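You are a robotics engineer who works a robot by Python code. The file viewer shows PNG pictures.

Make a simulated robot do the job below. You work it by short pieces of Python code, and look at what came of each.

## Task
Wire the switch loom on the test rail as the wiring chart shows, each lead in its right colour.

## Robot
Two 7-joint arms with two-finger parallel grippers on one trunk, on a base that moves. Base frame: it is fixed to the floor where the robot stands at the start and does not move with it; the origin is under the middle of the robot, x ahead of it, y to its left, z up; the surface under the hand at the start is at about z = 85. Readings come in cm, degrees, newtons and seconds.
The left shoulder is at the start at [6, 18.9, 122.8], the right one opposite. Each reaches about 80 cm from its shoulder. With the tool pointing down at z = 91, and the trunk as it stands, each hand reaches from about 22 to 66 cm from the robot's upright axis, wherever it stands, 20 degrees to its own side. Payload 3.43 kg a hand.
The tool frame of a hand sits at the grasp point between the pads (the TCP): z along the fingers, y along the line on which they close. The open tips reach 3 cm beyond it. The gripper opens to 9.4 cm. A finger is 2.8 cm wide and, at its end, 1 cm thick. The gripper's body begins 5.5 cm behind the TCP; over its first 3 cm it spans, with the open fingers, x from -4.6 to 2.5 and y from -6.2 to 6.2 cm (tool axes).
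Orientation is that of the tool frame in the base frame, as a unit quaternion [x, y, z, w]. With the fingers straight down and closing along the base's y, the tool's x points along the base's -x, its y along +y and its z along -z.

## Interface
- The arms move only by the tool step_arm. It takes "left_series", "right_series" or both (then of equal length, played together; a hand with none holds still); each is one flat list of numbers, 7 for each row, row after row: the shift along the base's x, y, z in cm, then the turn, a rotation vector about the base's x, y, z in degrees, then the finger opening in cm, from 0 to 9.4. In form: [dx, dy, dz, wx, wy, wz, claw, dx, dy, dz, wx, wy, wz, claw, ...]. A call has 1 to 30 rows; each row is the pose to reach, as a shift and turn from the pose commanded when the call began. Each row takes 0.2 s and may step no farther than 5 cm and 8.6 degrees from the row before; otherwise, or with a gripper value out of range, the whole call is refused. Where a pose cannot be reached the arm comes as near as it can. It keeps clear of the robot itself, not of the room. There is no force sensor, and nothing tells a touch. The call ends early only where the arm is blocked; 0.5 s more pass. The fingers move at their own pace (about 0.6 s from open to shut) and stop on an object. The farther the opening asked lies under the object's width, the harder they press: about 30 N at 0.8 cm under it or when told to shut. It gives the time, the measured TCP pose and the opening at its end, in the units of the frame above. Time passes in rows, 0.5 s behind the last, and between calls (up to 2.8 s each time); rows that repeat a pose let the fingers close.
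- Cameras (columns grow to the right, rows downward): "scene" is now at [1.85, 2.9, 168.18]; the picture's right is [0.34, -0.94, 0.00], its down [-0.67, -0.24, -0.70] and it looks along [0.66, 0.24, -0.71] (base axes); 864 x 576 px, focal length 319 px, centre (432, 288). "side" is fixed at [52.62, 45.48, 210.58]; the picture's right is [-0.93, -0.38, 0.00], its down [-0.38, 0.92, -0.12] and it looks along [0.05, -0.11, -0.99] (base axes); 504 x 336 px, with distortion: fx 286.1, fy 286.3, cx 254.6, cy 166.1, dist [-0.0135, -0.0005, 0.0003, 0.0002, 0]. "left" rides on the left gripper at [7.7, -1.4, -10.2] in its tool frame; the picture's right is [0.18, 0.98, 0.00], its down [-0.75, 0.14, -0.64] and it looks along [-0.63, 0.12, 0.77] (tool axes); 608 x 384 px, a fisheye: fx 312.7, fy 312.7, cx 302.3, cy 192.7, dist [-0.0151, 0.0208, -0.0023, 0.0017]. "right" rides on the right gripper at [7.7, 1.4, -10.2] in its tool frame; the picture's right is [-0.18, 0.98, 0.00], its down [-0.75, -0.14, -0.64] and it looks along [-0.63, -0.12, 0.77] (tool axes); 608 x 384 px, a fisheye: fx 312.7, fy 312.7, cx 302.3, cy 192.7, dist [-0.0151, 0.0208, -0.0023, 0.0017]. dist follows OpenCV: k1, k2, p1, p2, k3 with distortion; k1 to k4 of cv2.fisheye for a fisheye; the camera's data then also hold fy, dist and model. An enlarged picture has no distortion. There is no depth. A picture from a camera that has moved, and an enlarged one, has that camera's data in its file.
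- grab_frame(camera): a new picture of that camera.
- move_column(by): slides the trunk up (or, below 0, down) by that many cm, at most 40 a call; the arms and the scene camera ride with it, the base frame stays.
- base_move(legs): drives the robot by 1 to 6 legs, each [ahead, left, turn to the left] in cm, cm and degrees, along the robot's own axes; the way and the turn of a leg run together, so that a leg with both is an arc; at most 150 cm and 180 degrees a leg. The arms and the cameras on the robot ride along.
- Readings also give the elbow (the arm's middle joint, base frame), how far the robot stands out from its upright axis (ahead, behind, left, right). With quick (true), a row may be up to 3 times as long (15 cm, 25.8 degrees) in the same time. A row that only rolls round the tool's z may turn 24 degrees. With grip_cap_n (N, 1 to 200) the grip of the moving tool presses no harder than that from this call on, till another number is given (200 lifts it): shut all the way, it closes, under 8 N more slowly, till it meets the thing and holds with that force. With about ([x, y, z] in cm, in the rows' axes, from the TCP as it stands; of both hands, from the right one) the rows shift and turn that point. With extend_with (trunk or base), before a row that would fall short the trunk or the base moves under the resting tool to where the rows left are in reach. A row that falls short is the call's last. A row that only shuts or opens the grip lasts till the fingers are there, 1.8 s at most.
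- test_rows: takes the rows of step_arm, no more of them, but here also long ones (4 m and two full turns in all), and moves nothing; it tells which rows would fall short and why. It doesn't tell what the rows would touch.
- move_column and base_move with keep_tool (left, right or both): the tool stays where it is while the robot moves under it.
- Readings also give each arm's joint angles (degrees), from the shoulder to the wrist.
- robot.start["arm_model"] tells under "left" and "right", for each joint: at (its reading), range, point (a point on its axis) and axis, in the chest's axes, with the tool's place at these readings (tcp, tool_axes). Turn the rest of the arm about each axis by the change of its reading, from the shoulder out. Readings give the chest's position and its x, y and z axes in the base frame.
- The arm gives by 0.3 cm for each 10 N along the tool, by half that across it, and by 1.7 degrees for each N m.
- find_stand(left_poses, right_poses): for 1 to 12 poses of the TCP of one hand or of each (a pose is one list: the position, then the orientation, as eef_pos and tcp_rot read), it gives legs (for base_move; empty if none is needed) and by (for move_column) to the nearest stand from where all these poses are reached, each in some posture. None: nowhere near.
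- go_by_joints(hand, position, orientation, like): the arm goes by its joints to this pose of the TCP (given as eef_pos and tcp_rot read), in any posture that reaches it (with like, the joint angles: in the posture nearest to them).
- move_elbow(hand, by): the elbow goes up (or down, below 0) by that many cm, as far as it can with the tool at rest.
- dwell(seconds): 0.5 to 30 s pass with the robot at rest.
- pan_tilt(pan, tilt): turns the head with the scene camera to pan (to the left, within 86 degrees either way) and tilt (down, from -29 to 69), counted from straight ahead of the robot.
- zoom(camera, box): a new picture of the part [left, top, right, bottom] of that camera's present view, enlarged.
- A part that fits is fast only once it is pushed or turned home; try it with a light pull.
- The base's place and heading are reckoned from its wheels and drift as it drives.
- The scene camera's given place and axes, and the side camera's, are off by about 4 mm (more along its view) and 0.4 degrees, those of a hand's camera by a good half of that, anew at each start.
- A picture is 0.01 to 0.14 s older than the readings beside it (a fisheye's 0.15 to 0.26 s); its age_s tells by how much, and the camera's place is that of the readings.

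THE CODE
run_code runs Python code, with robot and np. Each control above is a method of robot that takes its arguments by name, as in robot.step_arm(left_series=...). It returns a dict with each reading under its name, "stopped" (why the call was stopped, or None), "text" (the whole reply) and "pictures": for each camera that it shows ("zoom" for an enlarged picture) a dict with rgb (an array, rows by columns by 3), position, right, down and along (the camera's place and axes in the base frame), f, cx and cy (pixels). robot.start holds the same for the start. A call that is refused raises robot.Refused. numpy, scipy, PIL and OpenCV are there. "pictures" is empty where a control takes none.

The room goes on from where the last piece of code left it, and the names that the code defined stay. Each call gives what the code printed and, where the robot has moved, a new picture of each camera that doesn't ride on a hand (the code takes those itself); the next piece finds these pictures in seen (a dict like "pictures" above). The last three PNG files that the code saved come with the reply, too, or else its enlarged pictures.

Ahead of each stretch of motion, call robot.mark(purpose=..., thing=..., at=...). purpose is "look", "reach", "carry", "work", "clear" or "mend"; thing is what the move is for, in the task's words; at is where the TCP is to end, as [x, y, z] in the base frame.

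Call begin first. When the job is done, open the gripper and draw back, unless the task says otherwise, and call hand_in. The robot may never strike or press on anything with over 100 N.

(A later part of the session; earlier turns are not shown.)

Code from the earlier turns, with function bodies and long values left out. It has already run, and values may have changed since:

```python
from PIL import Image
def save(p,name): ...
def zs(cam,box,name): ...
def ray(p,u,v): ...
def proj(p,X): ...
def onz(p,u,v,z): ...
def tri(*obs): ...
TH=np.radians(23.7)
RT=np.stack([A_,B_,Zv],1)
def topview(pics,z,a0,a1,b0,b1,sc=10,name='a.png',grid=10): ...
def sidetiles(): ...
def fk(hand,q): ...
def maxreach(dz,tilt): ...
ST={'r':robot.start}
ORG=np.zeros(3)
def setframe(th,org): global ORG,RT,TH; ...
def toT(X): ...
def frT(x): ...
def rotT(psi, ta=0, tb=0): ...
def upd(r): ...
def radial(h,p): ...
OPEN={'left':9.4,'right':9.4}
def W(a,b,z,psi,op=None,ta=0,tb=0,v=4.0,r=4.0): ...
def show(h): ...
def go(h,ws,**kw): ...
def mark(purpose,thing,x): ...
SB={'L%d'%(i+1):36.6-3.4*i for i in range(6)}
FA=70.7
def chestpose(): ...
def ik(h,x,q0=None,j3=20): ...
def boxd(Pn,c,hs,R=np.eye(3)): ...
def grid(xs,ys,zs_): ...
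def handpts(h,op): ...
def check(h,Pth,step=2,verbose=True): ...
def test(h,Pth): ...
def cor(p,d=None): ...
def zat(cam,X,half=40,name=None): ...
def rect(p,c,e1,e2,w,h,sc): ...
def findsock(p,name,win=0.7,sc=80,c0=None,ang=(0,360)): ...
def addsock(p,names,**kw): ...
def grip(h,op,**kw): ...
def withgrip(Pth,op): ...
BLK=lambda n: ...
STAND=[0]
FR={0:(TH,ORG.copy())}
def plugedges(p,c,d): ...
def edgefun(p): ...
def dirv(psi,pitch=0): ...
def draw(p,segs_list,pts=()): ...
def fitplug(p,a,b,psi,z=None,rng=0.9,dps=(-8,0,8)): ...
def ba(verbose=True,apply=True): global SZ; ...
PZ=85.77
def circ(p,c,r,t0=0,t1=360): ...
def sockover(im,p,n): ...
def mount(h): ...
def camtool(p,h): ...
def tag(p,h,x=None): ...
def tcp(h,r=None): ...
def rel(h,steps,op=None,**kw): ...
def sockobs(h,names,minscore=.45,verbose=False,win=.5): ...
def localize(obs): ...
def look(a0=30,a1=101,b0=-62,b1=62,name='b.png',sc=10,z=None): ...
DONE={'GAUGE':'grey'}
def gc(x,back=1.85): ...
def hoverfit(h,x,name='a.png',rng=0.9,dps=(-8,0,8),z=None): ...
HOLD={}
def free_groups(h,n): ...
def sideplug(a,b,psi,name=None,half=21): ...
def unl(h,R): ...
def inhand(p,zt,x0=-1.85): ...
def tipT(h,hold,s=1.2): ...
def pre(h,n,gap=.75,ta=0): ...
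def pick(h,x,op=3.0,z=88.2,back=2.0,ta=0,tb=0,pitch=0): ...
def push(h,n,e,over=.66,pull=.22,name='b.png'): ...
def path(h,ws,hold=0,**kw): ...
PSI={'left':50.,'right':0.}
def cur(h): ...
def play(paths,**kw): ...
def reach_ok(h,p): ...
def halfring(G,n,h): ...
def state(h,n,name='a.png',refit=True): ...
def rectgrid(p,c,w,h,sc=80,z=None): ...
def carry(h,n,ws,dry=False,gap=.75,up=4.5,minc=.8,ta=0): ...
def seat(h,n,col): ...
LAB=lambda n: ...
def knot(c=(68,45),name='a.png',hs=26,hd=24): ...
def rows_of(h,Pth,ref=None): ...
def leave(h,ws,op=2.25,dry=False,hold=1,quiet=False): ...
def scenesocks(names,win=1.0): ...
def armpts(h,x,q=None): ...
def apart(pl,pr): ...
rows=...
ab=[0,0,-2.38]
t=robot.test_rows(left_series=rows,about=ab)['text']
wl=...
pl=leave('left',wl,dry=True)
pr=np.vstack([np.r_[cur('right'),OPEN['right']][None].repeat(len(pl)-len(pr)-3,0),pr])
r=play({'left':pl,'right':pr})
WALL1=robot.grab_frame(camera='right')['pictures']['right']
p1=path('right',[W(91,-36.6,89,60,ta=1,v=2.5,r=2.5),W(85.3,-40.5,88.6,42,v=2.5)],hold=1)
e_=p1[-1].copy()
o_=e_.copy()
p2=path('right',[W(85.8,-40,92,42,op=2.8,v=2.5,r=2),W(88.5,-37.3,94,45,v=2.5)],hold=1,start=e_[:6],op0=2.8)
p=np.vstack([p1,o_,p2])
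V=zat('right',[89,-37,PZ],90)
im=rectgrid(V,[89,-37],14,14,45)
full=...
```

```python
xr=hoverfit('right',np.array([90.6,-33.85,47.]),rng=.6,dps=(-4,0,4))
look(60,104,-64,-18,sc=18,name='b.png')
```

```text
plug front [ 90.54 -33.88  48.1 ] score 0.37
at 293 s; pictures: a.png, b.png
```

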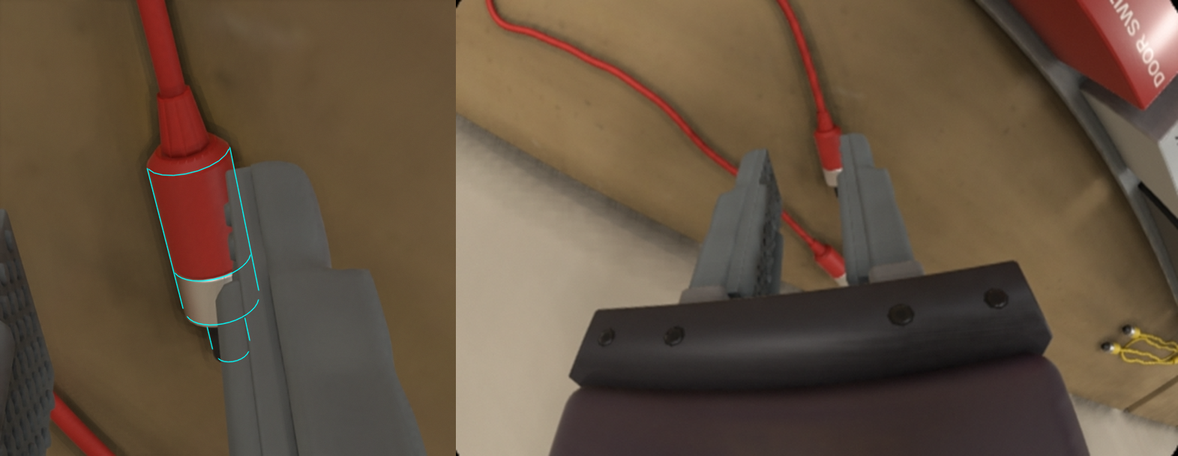

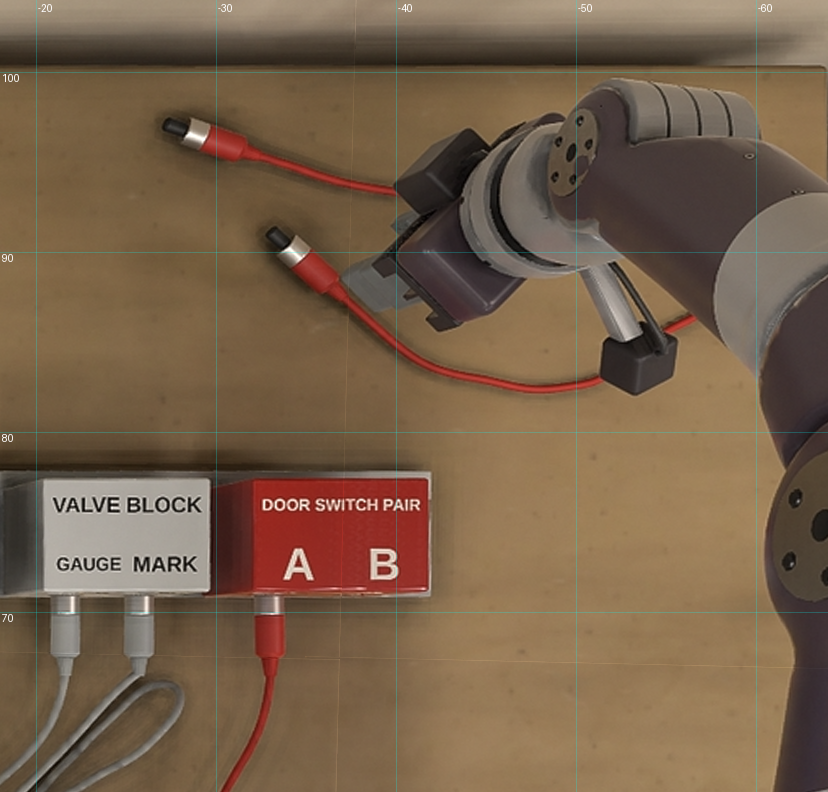

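```python
mark('reach','red plug',[*gc(xr,2.0),88.2])
im=pick('right',xr,op=2.8,back=2.0); Image.fromarray(im).save('b.png')
assert -2.5<HOLD['right'][0]<-1.5
ws=[W(87.5,-37.5,94,44,v=3,r=4),W(80,-47,97.5,28,v=4.5,r=6),W(68,-46,98,8,v=4.5,r=5)]
mark('carry','red plug to DOOR B',pre('right','B'))
carry('right','B',ws)
e,ob=state('right','B')
```

```text
right T [ 89.09 -35.5   88.33  48.06   0.19   0.03] w 1.39 q [40.3, 76.4, 7.8, 63.6, 0.2, 32.0, -53.4] chest z 127.93 t 295.4
   rows 8 err [-0.11 -0.13  0.13 -0.04  0.19  0.03]
in hand x -2.003 y -0.027 z 2.58 score 0.47
check right rows 14 ikerr 0.00 j6max 32 j7 -51..-10 j2min 40 [(('finger', 'blocks'), (2.6, 13)), (('body', 'blocks'), (4.5, 13)), (('bump', 'blocks'), (6.3, 13)), (('wrist', 'blocks'), (8.2, 13))]
right T [ 66.86 -35.85  92.06  -0.03   0.07  -0.03] w 1.39 q [45.3, 42.1, 38.1, 107.0, -0.4, -7.4, -9.7] chest z 128.74 t 298.8
   rows 16 err [ 0.12  0.05 -0.02 -0.03  0.06 -0.02]
in hand x -2.015 y -0.045 z 2.58 score 0.57
half ring [0.01 0.12] score 0.87 from the others [-0. -0.]
[] shift [-0.06  0.   -0.06] rms 0.1 | tip-socket [-0.7   0.03 -0.07] D -0.76 ang [-0.03  0.06 -0.02]
at 299 s; pictures: scene, side, b.png, a.png
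```

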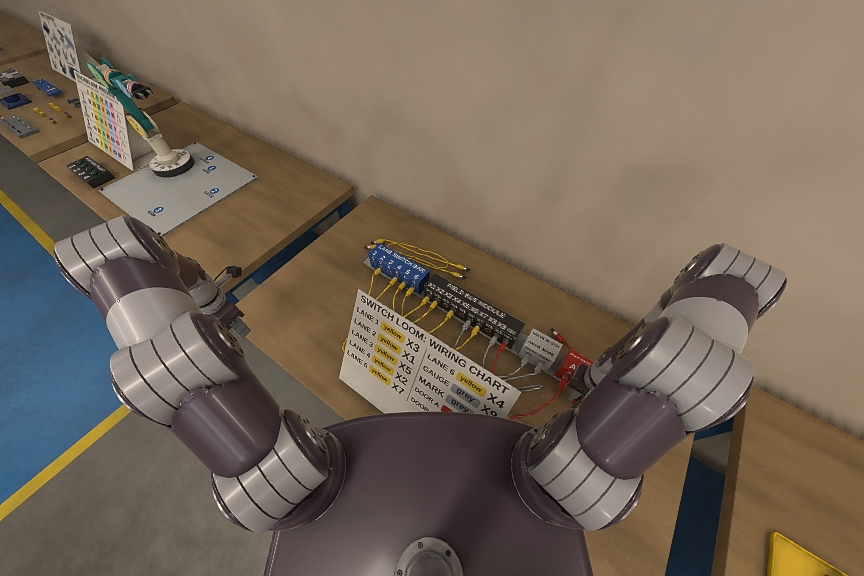

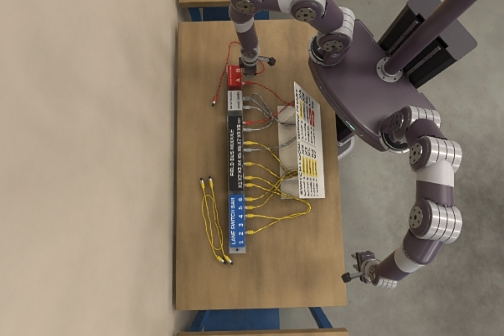

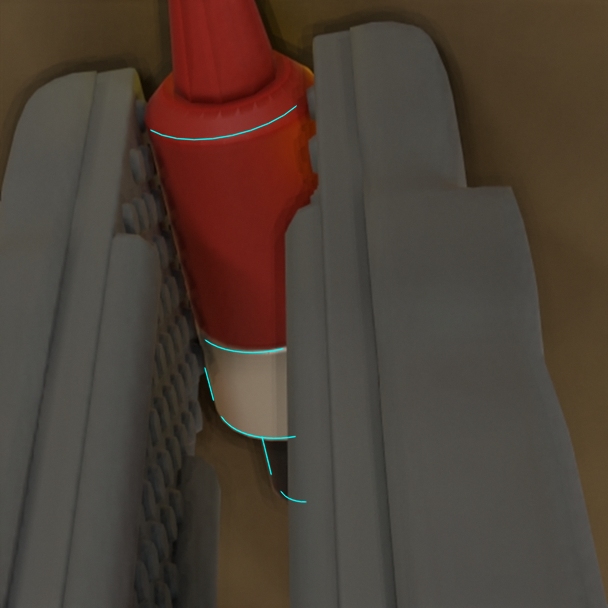

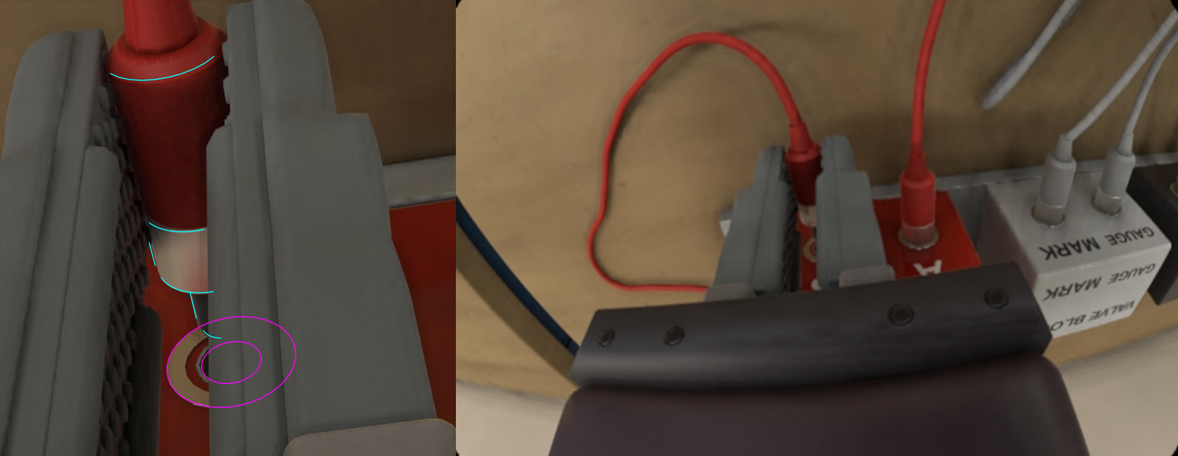

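```python
ok=seat('right','B','red')
look(56,104,-60,-12,sc=18,name='c.png')
```

```text
in hand x -2.008 y -0.047 z 2.58 score 0.57
half ring [0.01 0.12] score 0.86 from the others [-0. -0.]
[] shift [-0.06  0.   -0.05] rms 0.1 | tip-socket [-0.71  0.02 -0.06] D -0.77 ang [-0.04  0.06 -0.02]
right T [ 68.61 -35.93  92.06  -0.24   0.15  -0.18] w 1.39 q [44.6, 43.2, 36.3, 104.4, 0.5, -4.2, -9.7] chest z 128.68 t 301.4
[] shift [0. 0. 0.] rms 0.0 | tip-socket [ 1.13 -0.08 -0.01] D 1.12 ang [-0.24  0.15 -0.18]
SEATED
at 301 s; pictures: scene, side, a.png, b.png, c.png
```

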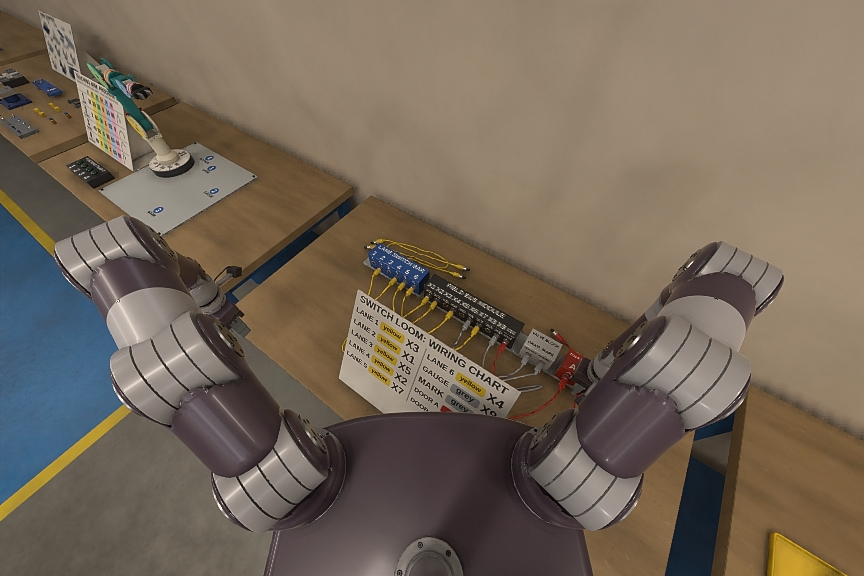

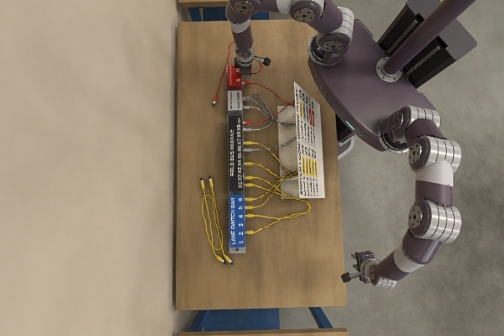

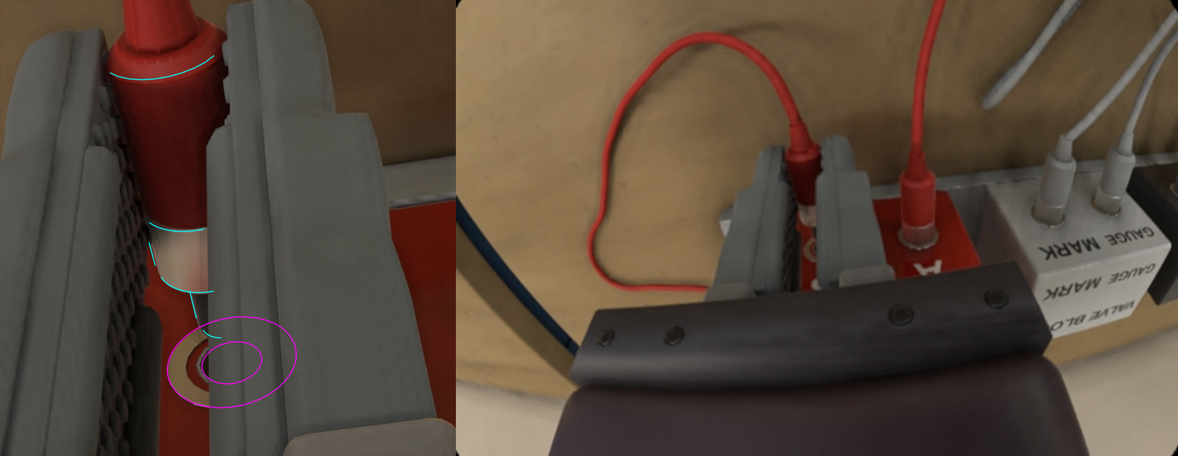

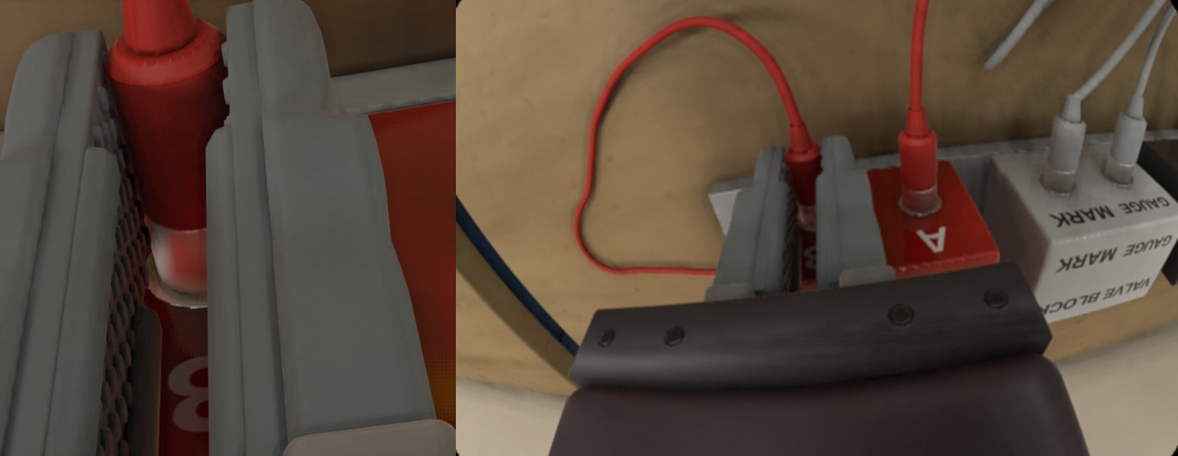

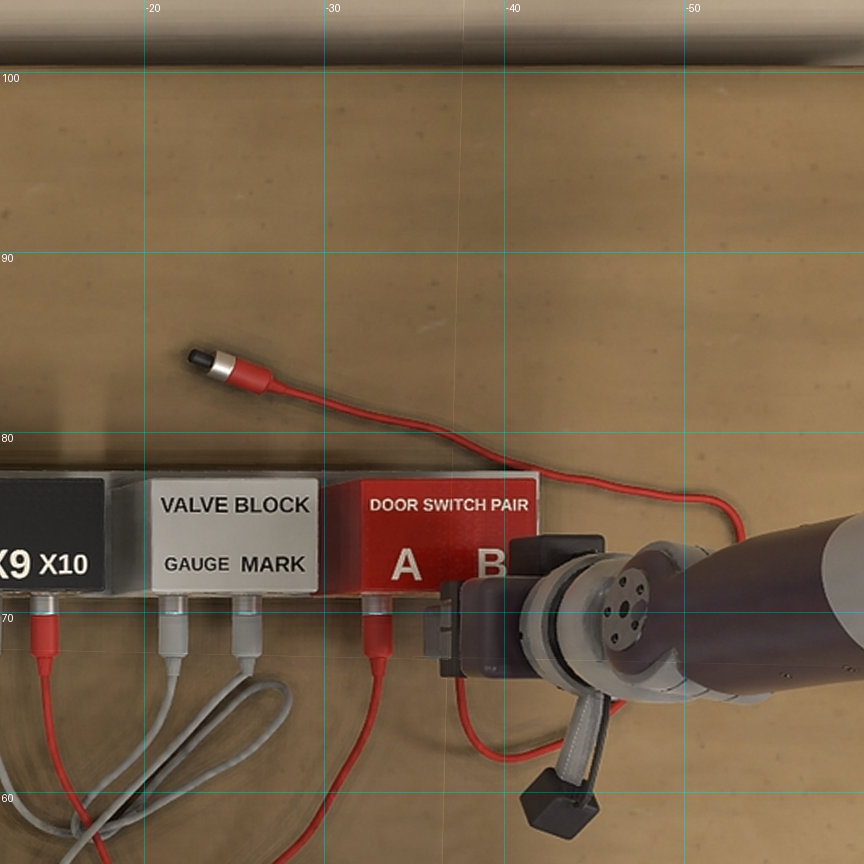

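```python
xr=np.array([83.8,-23.75,70.])
ws=[W(76,-31,100,35,op=2.8,v=4.5,r=5),W(*gc(xr,2),94.8,xr[2],ta=-2,v=3)]
mark('reach','second red plug',[*gc(xr,2),88.2])
leave('right',ws)
xr=hoverfit('right',xr)
g=gc(xr,2); check('right',np.array([[*g,88.2,xr[2],-2,0,2.8]]))
```

```text
check right rows 12 ikerr 2.89 j6max 0 j7 100..140 j2min 40 [(('finger', 'blocks'), (1.3, 6)), (('body', 'blocks'), (7.2, 11)), (('cam', 'blocks'), (10.8, 11)), (('bump', 'blocks'), (10.9, 10))]
right T [ 83.11 -25.49  94.77  70.07  -2.19   0.1 ] w 2.77 q [28.1, 55.3, 20.0, 79.8, 1.0, 27.0, -63.9] chest z 128.69 t 305.1
   rows 15 err [-0.    0.14 -0.03  0.07 -0.19  0.1 ]
plug front [ 84.09 -23.75  69.67] score 0.61
check right rows 1 ikerr 0.00 j6max 25 j7 -63..-63 j2min 67 [(('body', 'blocks'), (1.1, 0)), (('finger', 'blocks'), (3.2, 0)), (('cam', 'blocks'), (4.5, 0)), (('wrist', 'blocks'), (6.4, 0))]
at 305 s; pictures: scene, side, a.png
```

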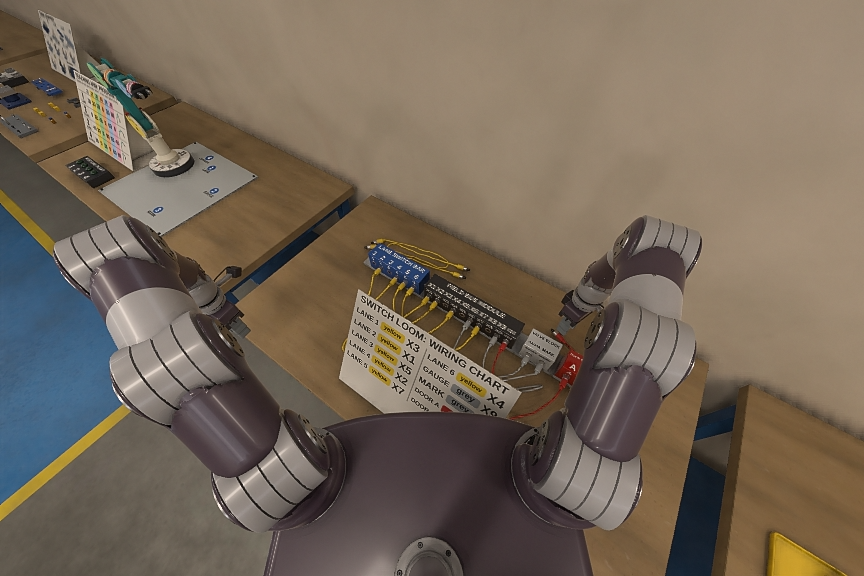

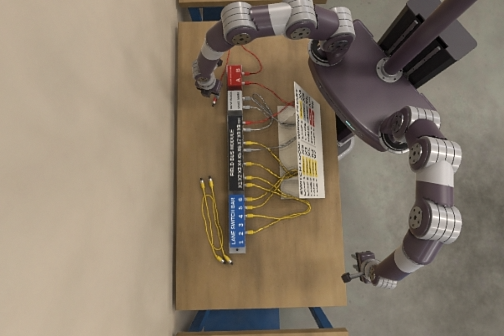

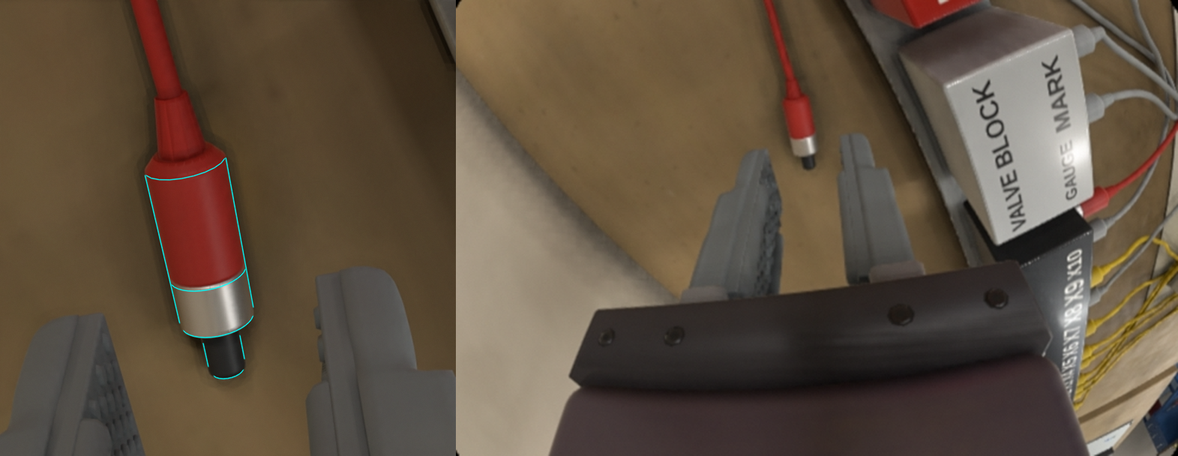

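```python
im=pick('right',xr,op=2.8,back=2.0,z=88.15,ta=-1.9,tb=.7); Image.fromarray(im).save('b.png')
assert -2.5<HOLD['right'][0]<-1.5
ws=[W(83.2,-27,96,66,v=3,r=4),W(78,-42,104,40,v=4.5,r=7),W(64,-40,107,10,v=4.5,r=7),W(63,-22,107,0,v=4.5,r=6),W(65.5,-9.5,101,0,v=4,r=4)]
p=carry('right','X8',ws,dry=True)
mark('carry','red plug to X8',pre('right','X8'))
carry('right','X8',ws)
e,ob=state('right','X8')
```

```text
right T [ 83.53 -25.67  88.19  69.49  -2.07   0.29] w 1.4 q [28.3, 66.8, 19.9, 71.0, 1.5, 24.2, -64.0] chest z 128.69 t 307.1
   rows 8 err [ 0.06 -0.01  0.04 -0.18 -0.17 -0.41]
in hand x -2.063 y -0.056 z 2.52 score 0.52
check right rows 22 ikerr 0.00 j6max 24 j7 -61..42 j2min 18 [(('finger', 'blocks'), (2.6, 20)), (('cam', 'chart'), (2.9, 14)), (('body', 'blocks'), (4.5, 21)), (('bump', 'blocks'), (6.2, 21))]
check right rows 22 ikerr 0.00 j6max 24 j7 -61..42 j2min 18 [(('finger', 'blocks'), (2.6, 20)), (('cam', 'chart'), (2.9, 14)), (('body', 'blocks'), (4.5, 21)), (('bump', 'blocks'), (6.2, 21))]
right T [66.73 -7.4  92.02  0.45  0.38  0.13] w 1.4 q [-6.8, 47.4, 32.6, 91.8, -1.6, 7.7, 43.0] chest z 128.69 t 312.9
   rows 24 err [ 0.05 -0.02  0.    0.45  0.38  0.13]
in hand x -2.078 y -0.030 z 2.52 score 0.56
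half ring [0.05 0.35] score 0.81 from the others [-0.02  0.34]
['X3', 'X5'] shift [-0.35  0.    0.02] rms 0.4 | tip-socket [-1.02  0.04  0.05] D -0.98 ang [0.45 0.38 0.13]
at 313 s; pictures: scene, side, b.png, a.png
```

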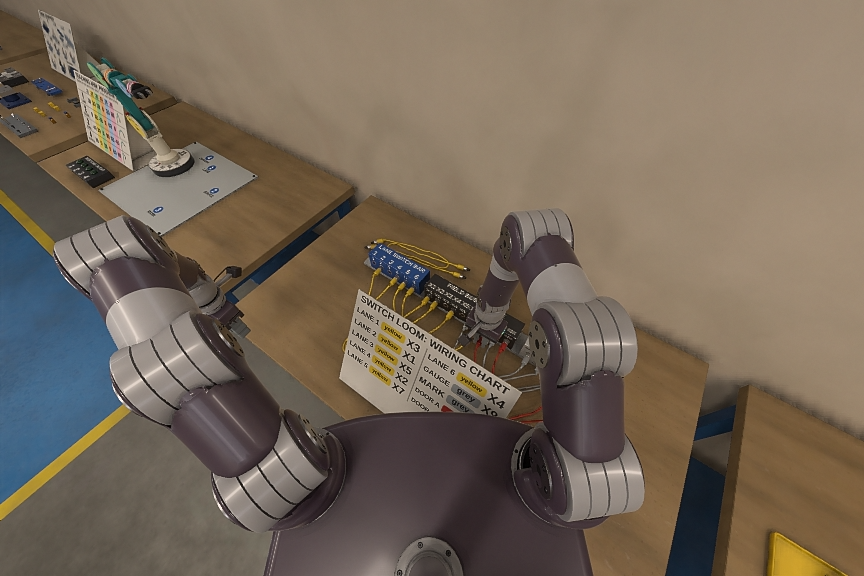

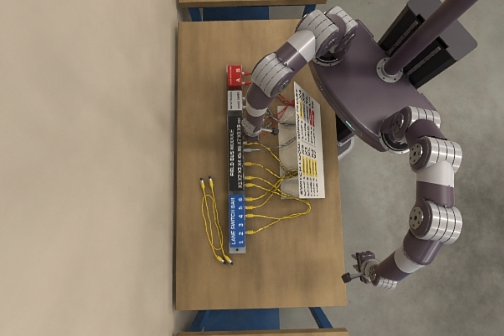

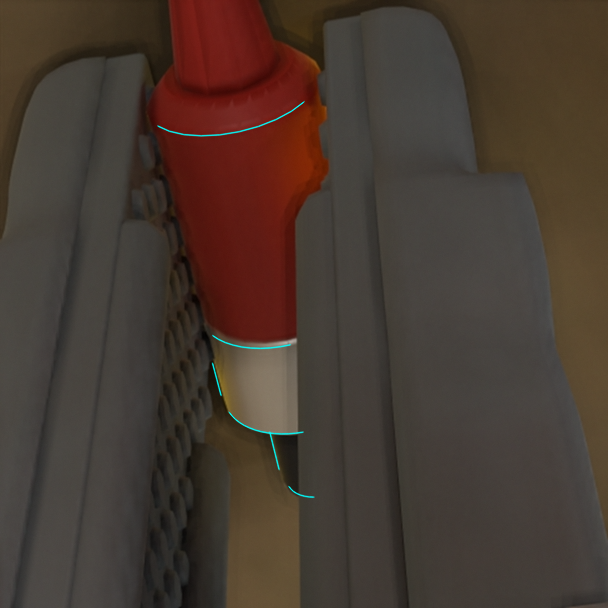

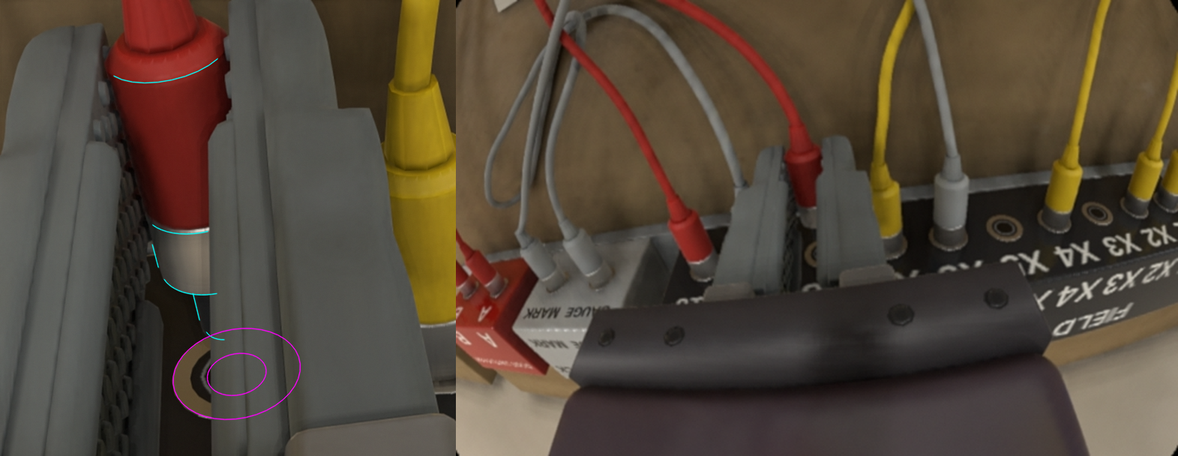

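```python
ok=seat('right','X8','red')
look(64,100,0,56,sc=20,name='c.png')
```

```text
in hand x -2.082 y -0.030 z 2.52 score 0.57
half ring [0.05 0.36] score 0.80 from the others [-0.02  0.34]
['X3', 'X5'] shift [-0.37 -0.    0.03] rms 0.6 | tip-socket [-1.03  0.03  0.05] D -0.99 ang [0.45 0.38 0.13]
right T [68.87 -7.26 91.82  0.56  0.36  0.09] w 1.4 q [-4.5, 49.4, 30.9, 88.8, -0.9, 10.4, 40.1] chest z 128.58 t 314.9
['X3', 'X5'] shift [-0.17 -0.18  0.05] rms 0.3 | tip-socket [ 1.3  -0.01 -0.13] D 1.19 ang [0.56 0.36 0.09]
SEATED
at 315 s; pictures: scene, side, a.png, b.png, c.png
```

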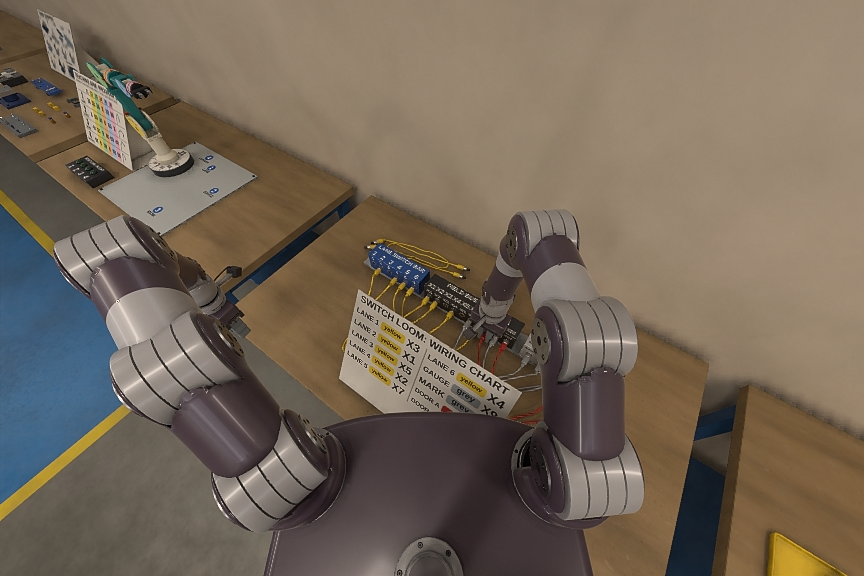

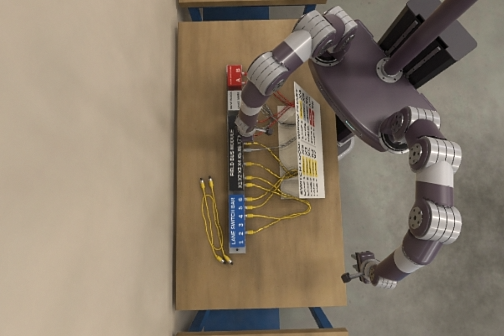

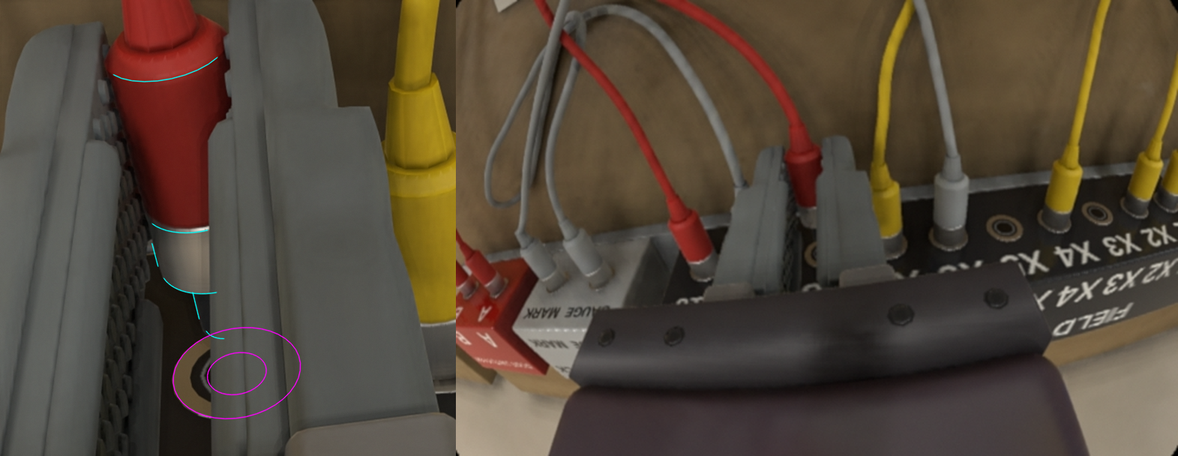

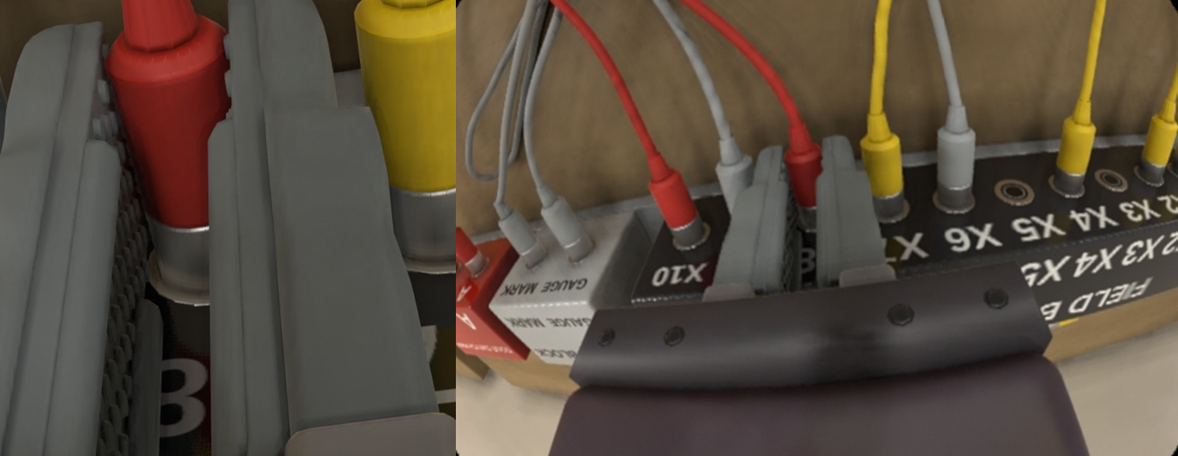

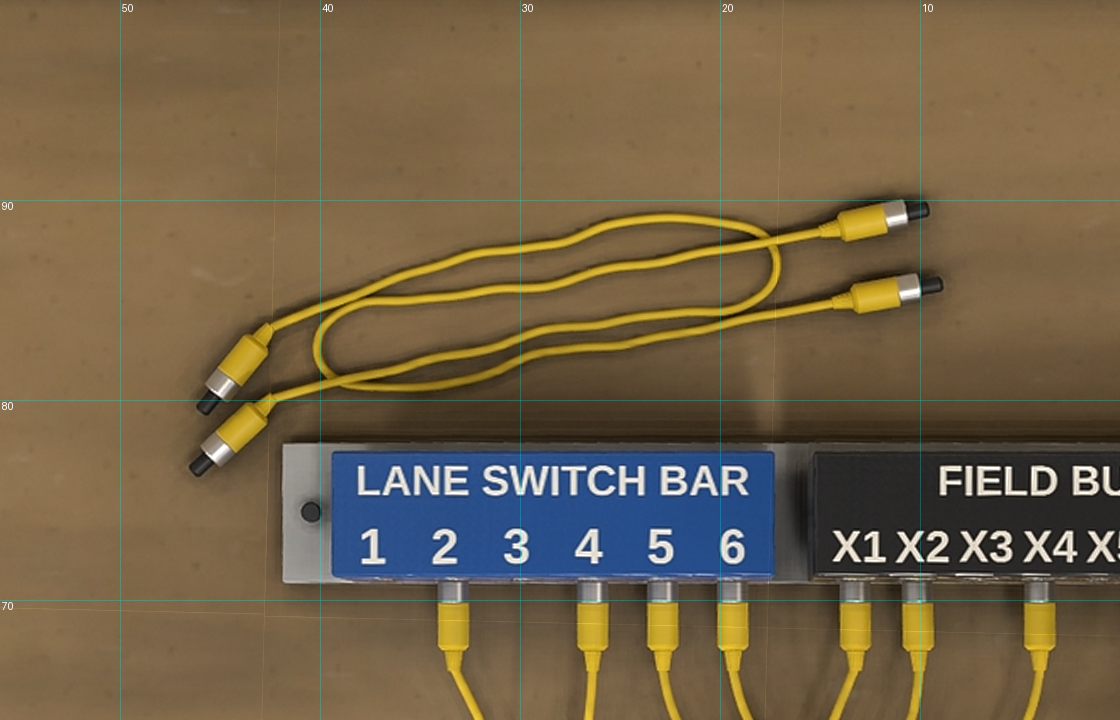

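```python
mark('clear','red plug in X8',[66,-30,112])
leave('right',[W(67.5,-16,106,0,op=3.2,v=4.8,r=6),W(66,-30,112,0,v=4.5)])
r=ST['r']; bx=r['robot x, y, heading']; b0=toT([bx[0],bx[1],0]); h0=bx[2]-np.degrees(TH); print(b0,h0)
tgt=np.array([27.2,2.]); dth=-10-h0; th=np.radians(dth)
d=tgt-b0[:2]; c,s_=np.cos(np.radians(h0)),np.sin(np.radians(h0)); d=np.array([c*d[0]+s_*d[1],-s_*d[0]+c*d[1]])
A=np.array([[np.sin(th),-(1-np.cos(th))],[1-np.cos(th),np.sin(th)]])/th; leg=np.linalg.solve(A,d); print(leg,dth)
mark('reach','yellow lead',[75,44,102])
r=upd(robot.base_move(legs=[[float(leg[0]),float(leg[1]),float(dth)]])); print(r['stopped'])
PSI['left']+=dth; PSI['right']+=dth
show('left'); show('right')
bx=r['robot x, y, heading']; print(toT([bx[0],bx[1],0]),bx[2]-np.degrees(TH))
o=scenesocks(['L1','L3','X3','X5'],win=1.4)
```

```text
check right rows 10 ikerr 0.00 j6max 21 j7 2..39 j2min 9 [(('finger', 'blocks'), (2.1, 0)), (('cam', 'chart'), (6.3, 0)), (('body', 'blocks'), (10.5, 0)), (('cam', 'gus2'), (11.2, 0))]
right T [ 65.76 -30.15 112.3   -0.14   0.02  -0.37] w 3.19 q [33.1, 3.4, 27.6, 126.9, -0.5, 22.0, 2.9] chest z 128.69 t 318.1
   rows 13 err [-0.24 -0.15  0.3  -0.14  0.02 -0.37]
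[ 24.74 -19.04   0.  ] 35.47097893598449
[ 7.22 20.51] -45.47097893598449
None
left T [ 75.82  41.43 101.93 139.49   0.37  -0.13] w 2.8 q [41.7, 45.2, 20.9, 80.3, 0.5, 33.4, 108.7] chest z 128.69 t 320.7
right T [ 47.44 -36.14 112.16 -46.84  -0.07  -0.3 ] w 3.19 q [33.1, 3.3, 27.7, 127.0, -0.6, 22.0, 2.9] chest z 128.69 t 320.7
[27.33  1.    0.  ] -11.429021064015508
L1 score 0.76 [ 0.74 -0.2   0.  ]
L3 score 0.73 [ 0.64 -0.22 -0.  ]
X3 score 0.74 [ 0.33 -0.23  0.  ]
X5 score 0.80 [ 0.25 -0.22  0.  ]
at 321 s; pictures: scene, side, 1996_zoom.png, 1997_zoom.png, 1998_zoom.png
```

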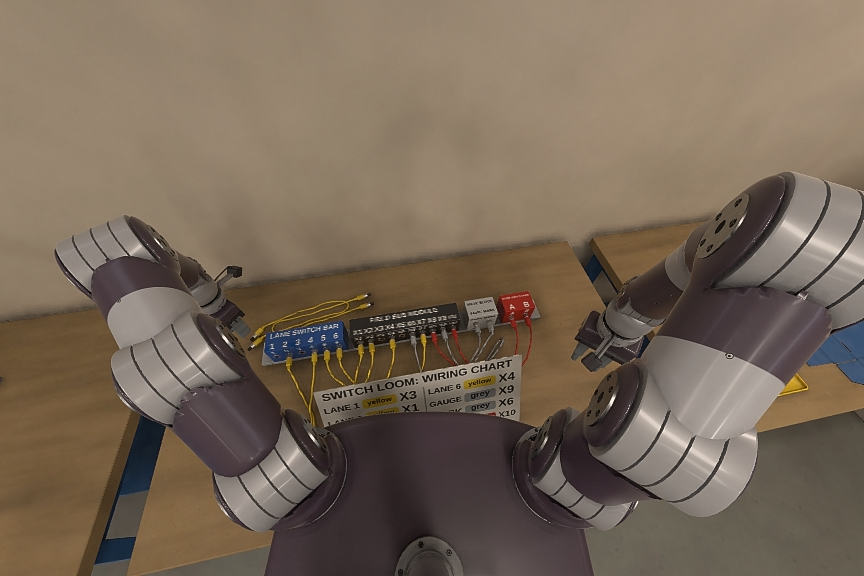

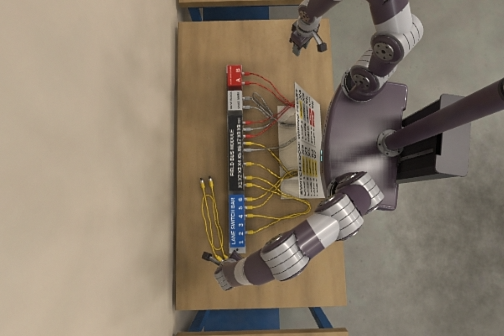

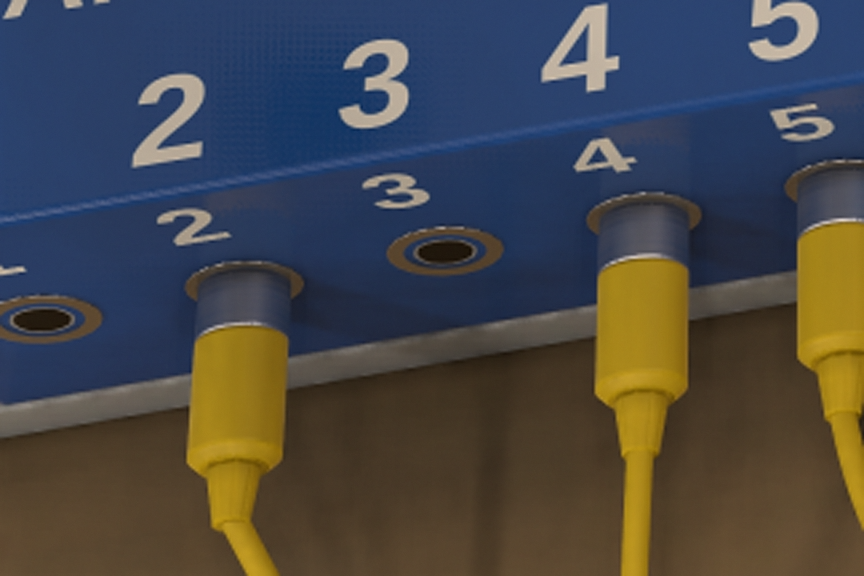

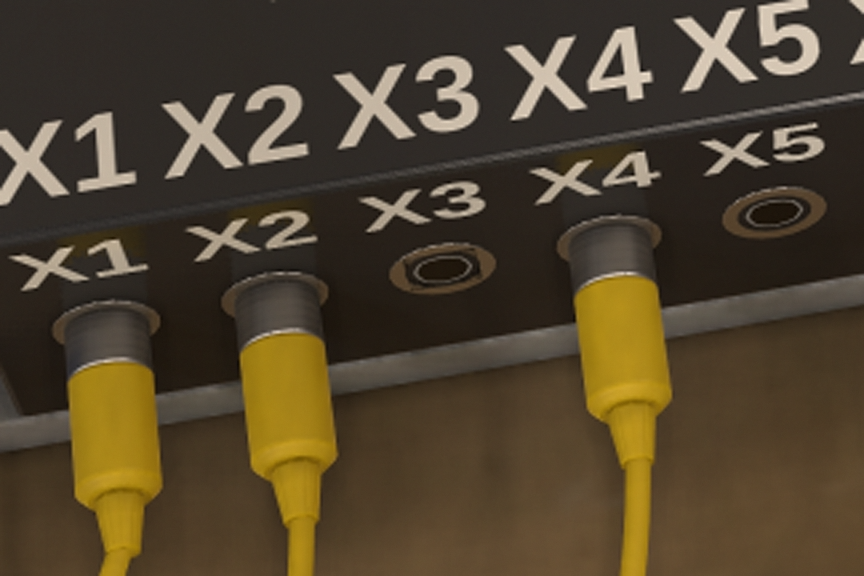

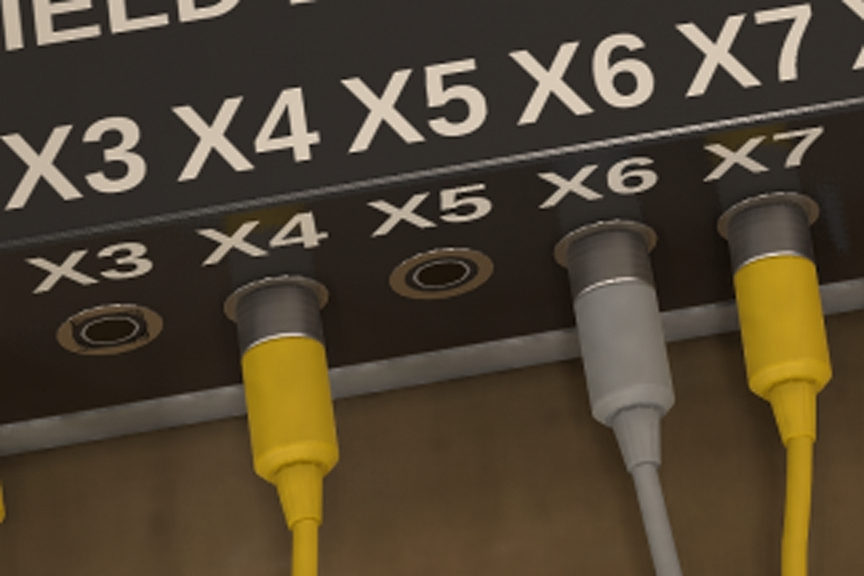

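```python
Pb=frT(np.array([70.87,SB['X3']-.66,0])); th=TH-np.radians(.82); setframe(th,[0,0,0]); setframe(th,Pb-frT(np.array([FA,SB['X3'],0])))
STAND[0]=2; FR[2]=(TH,ORG.copy())
show('left'); print(radial('left',[89,12.7]),radial('left',[81.6,44]))
V=zat('left',[80,43.5,PZ],75)
dn,im1=fitplug(V,77.1,45.4,138,rng=1.0,dps=(-6,0,6)); df,im2=fitplug(V,80.3,45.2,146,rng=1.0,dps=(-6,0,6))
Image.fromarray(np.hstack([im1,im2])).save('a.png')
Image.fromarray(rectgrid(V,[80,42.5],12,12,60)).save('b.png')
Image.fromarray(robot.grab_frame(camera='left')['pictures']['left']['rgb']).resize((1216,768),Image.LANCZOS).save('c.png')
```

```text
left T [ 75.15  42.16 101.93 140.31   0.37  -0.13] w 2.8 q [41.7, 45.2, 20.9, 80.3, 0.5, 33.4, 108.7] chest z 128.69 t 320.7
(np.float64(-6.736231830251126), np.float64(52.9825383915685), array([ 36.38,  18.91, 128.69])) (np.float64(29.020489123540315), np.float64(51.70904549317144), array([ 36.38,  18.91, 128.69]))
plug front [ 77.17  45.56 133.19] score 0.77
plug front [ 80.34  45.29 141.27] score 0.74
at 321 s; pictures: a.png, b.png, c.png
```

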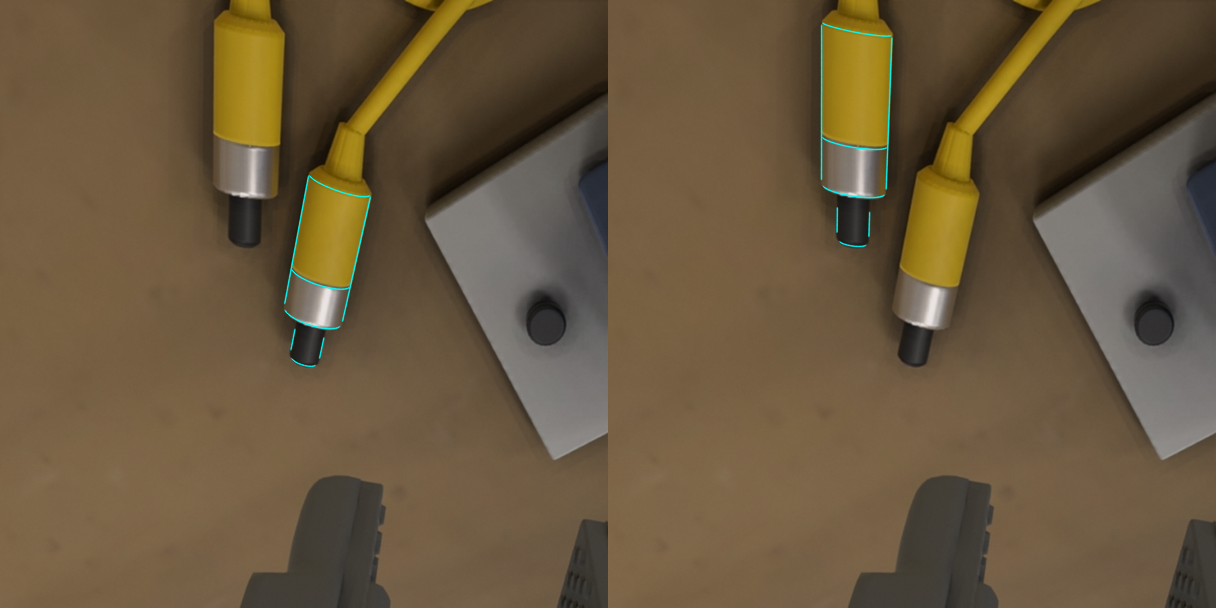

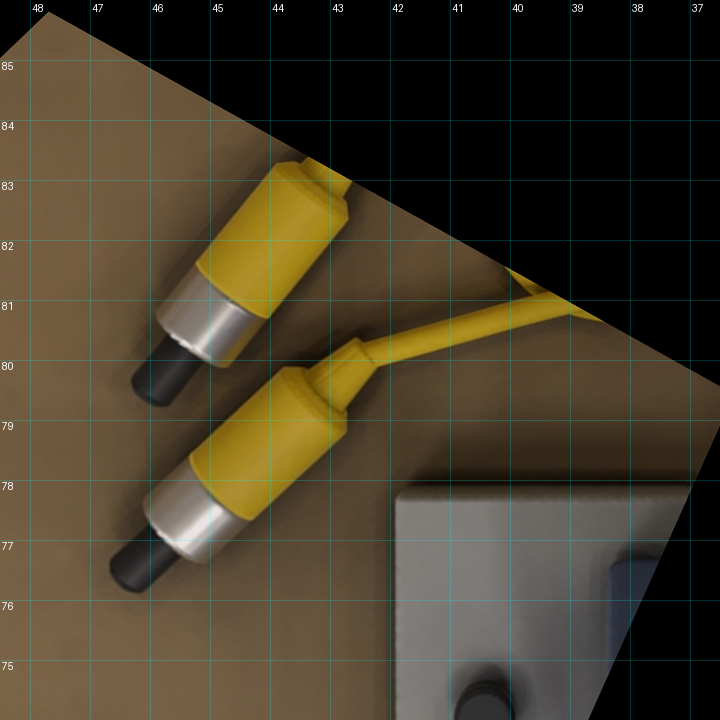

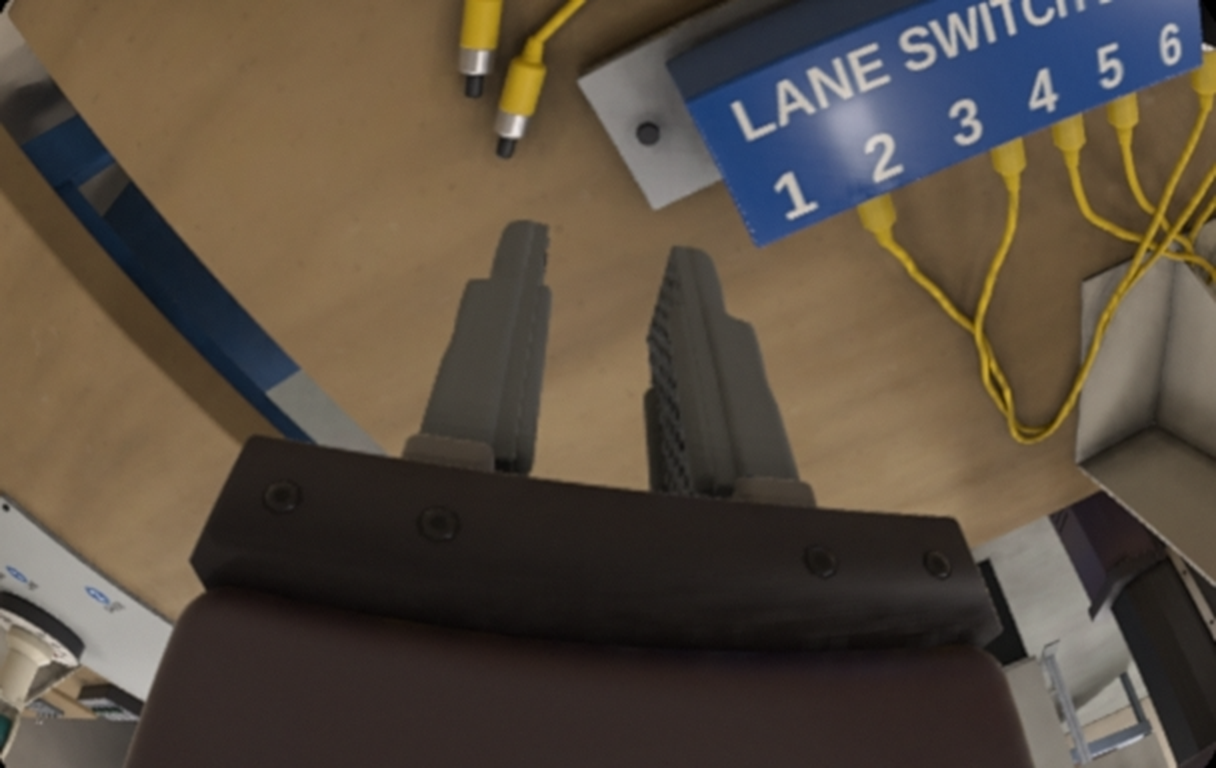

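```python
mark('reach','yellow lead, nearer plug',[*gc(dn,1.8),88.2])
p=path('left',[W(*gc(dn,-.2),92.5,dn[2],op=2.3,v=3)],hold=1); check('left',p); play({'left':p})
V=zat('left',[79,43.8,PZ],85)
dn,im1=fitplug(V,*dn,rng=.6,dps=(-4,0,4)); df,im2=fitplug(V,*df,rng=.6,dps=(-4,0,4))
Image.fromarray(np.hstack([im1,im2])).save('a.png')
Image.fromarray(rectgrid(V,[79,43.5],10,10,70,86.0)).save('b.png')
check('left',np.array([[*gc(dn,1.8),88.2,dn[2],0,0,2]]))
```

```text
check left rows 7 ikerr 0.00 j6max 35 j7 100..107 j2min 48 [(('finger', 'blocks'), (3.6, 2)), (('body', 'blocks'), (5.1, 6)), (('wrist', 'blocks'), (10.1, 6)), (('cam', 'blocks'), (10.5, 6))]
left T [ 77.06  45.71  92.44 133.37   0.01  -0.07] w 2.32 q [43.9, 65.6, 17.8, 62.9, 0.0, 33.8, 100.0] chest z 128.69 t 322.4
   rows 7 err [ 0.02  0.   -0.06  0.17  0.01 -0.07]
plug front [ 77.32  45.61 133.01] score 0.74
plug front [ 80.48  45.32 140.77] score 0.69
check left rows 1 ikerr 0.00 j6max 35 j7 102..102 j2min 73 [(('body', 'blocks'), (0.6, 0)), (('finger', 'blocks'), (3.1, 0)), (('wrist', 'blocks'), (5.9, 0)), (('bump', 'blocks'), (7.9, 0))]
at 322 s; pictures: scene, side, a.png, b.png
```

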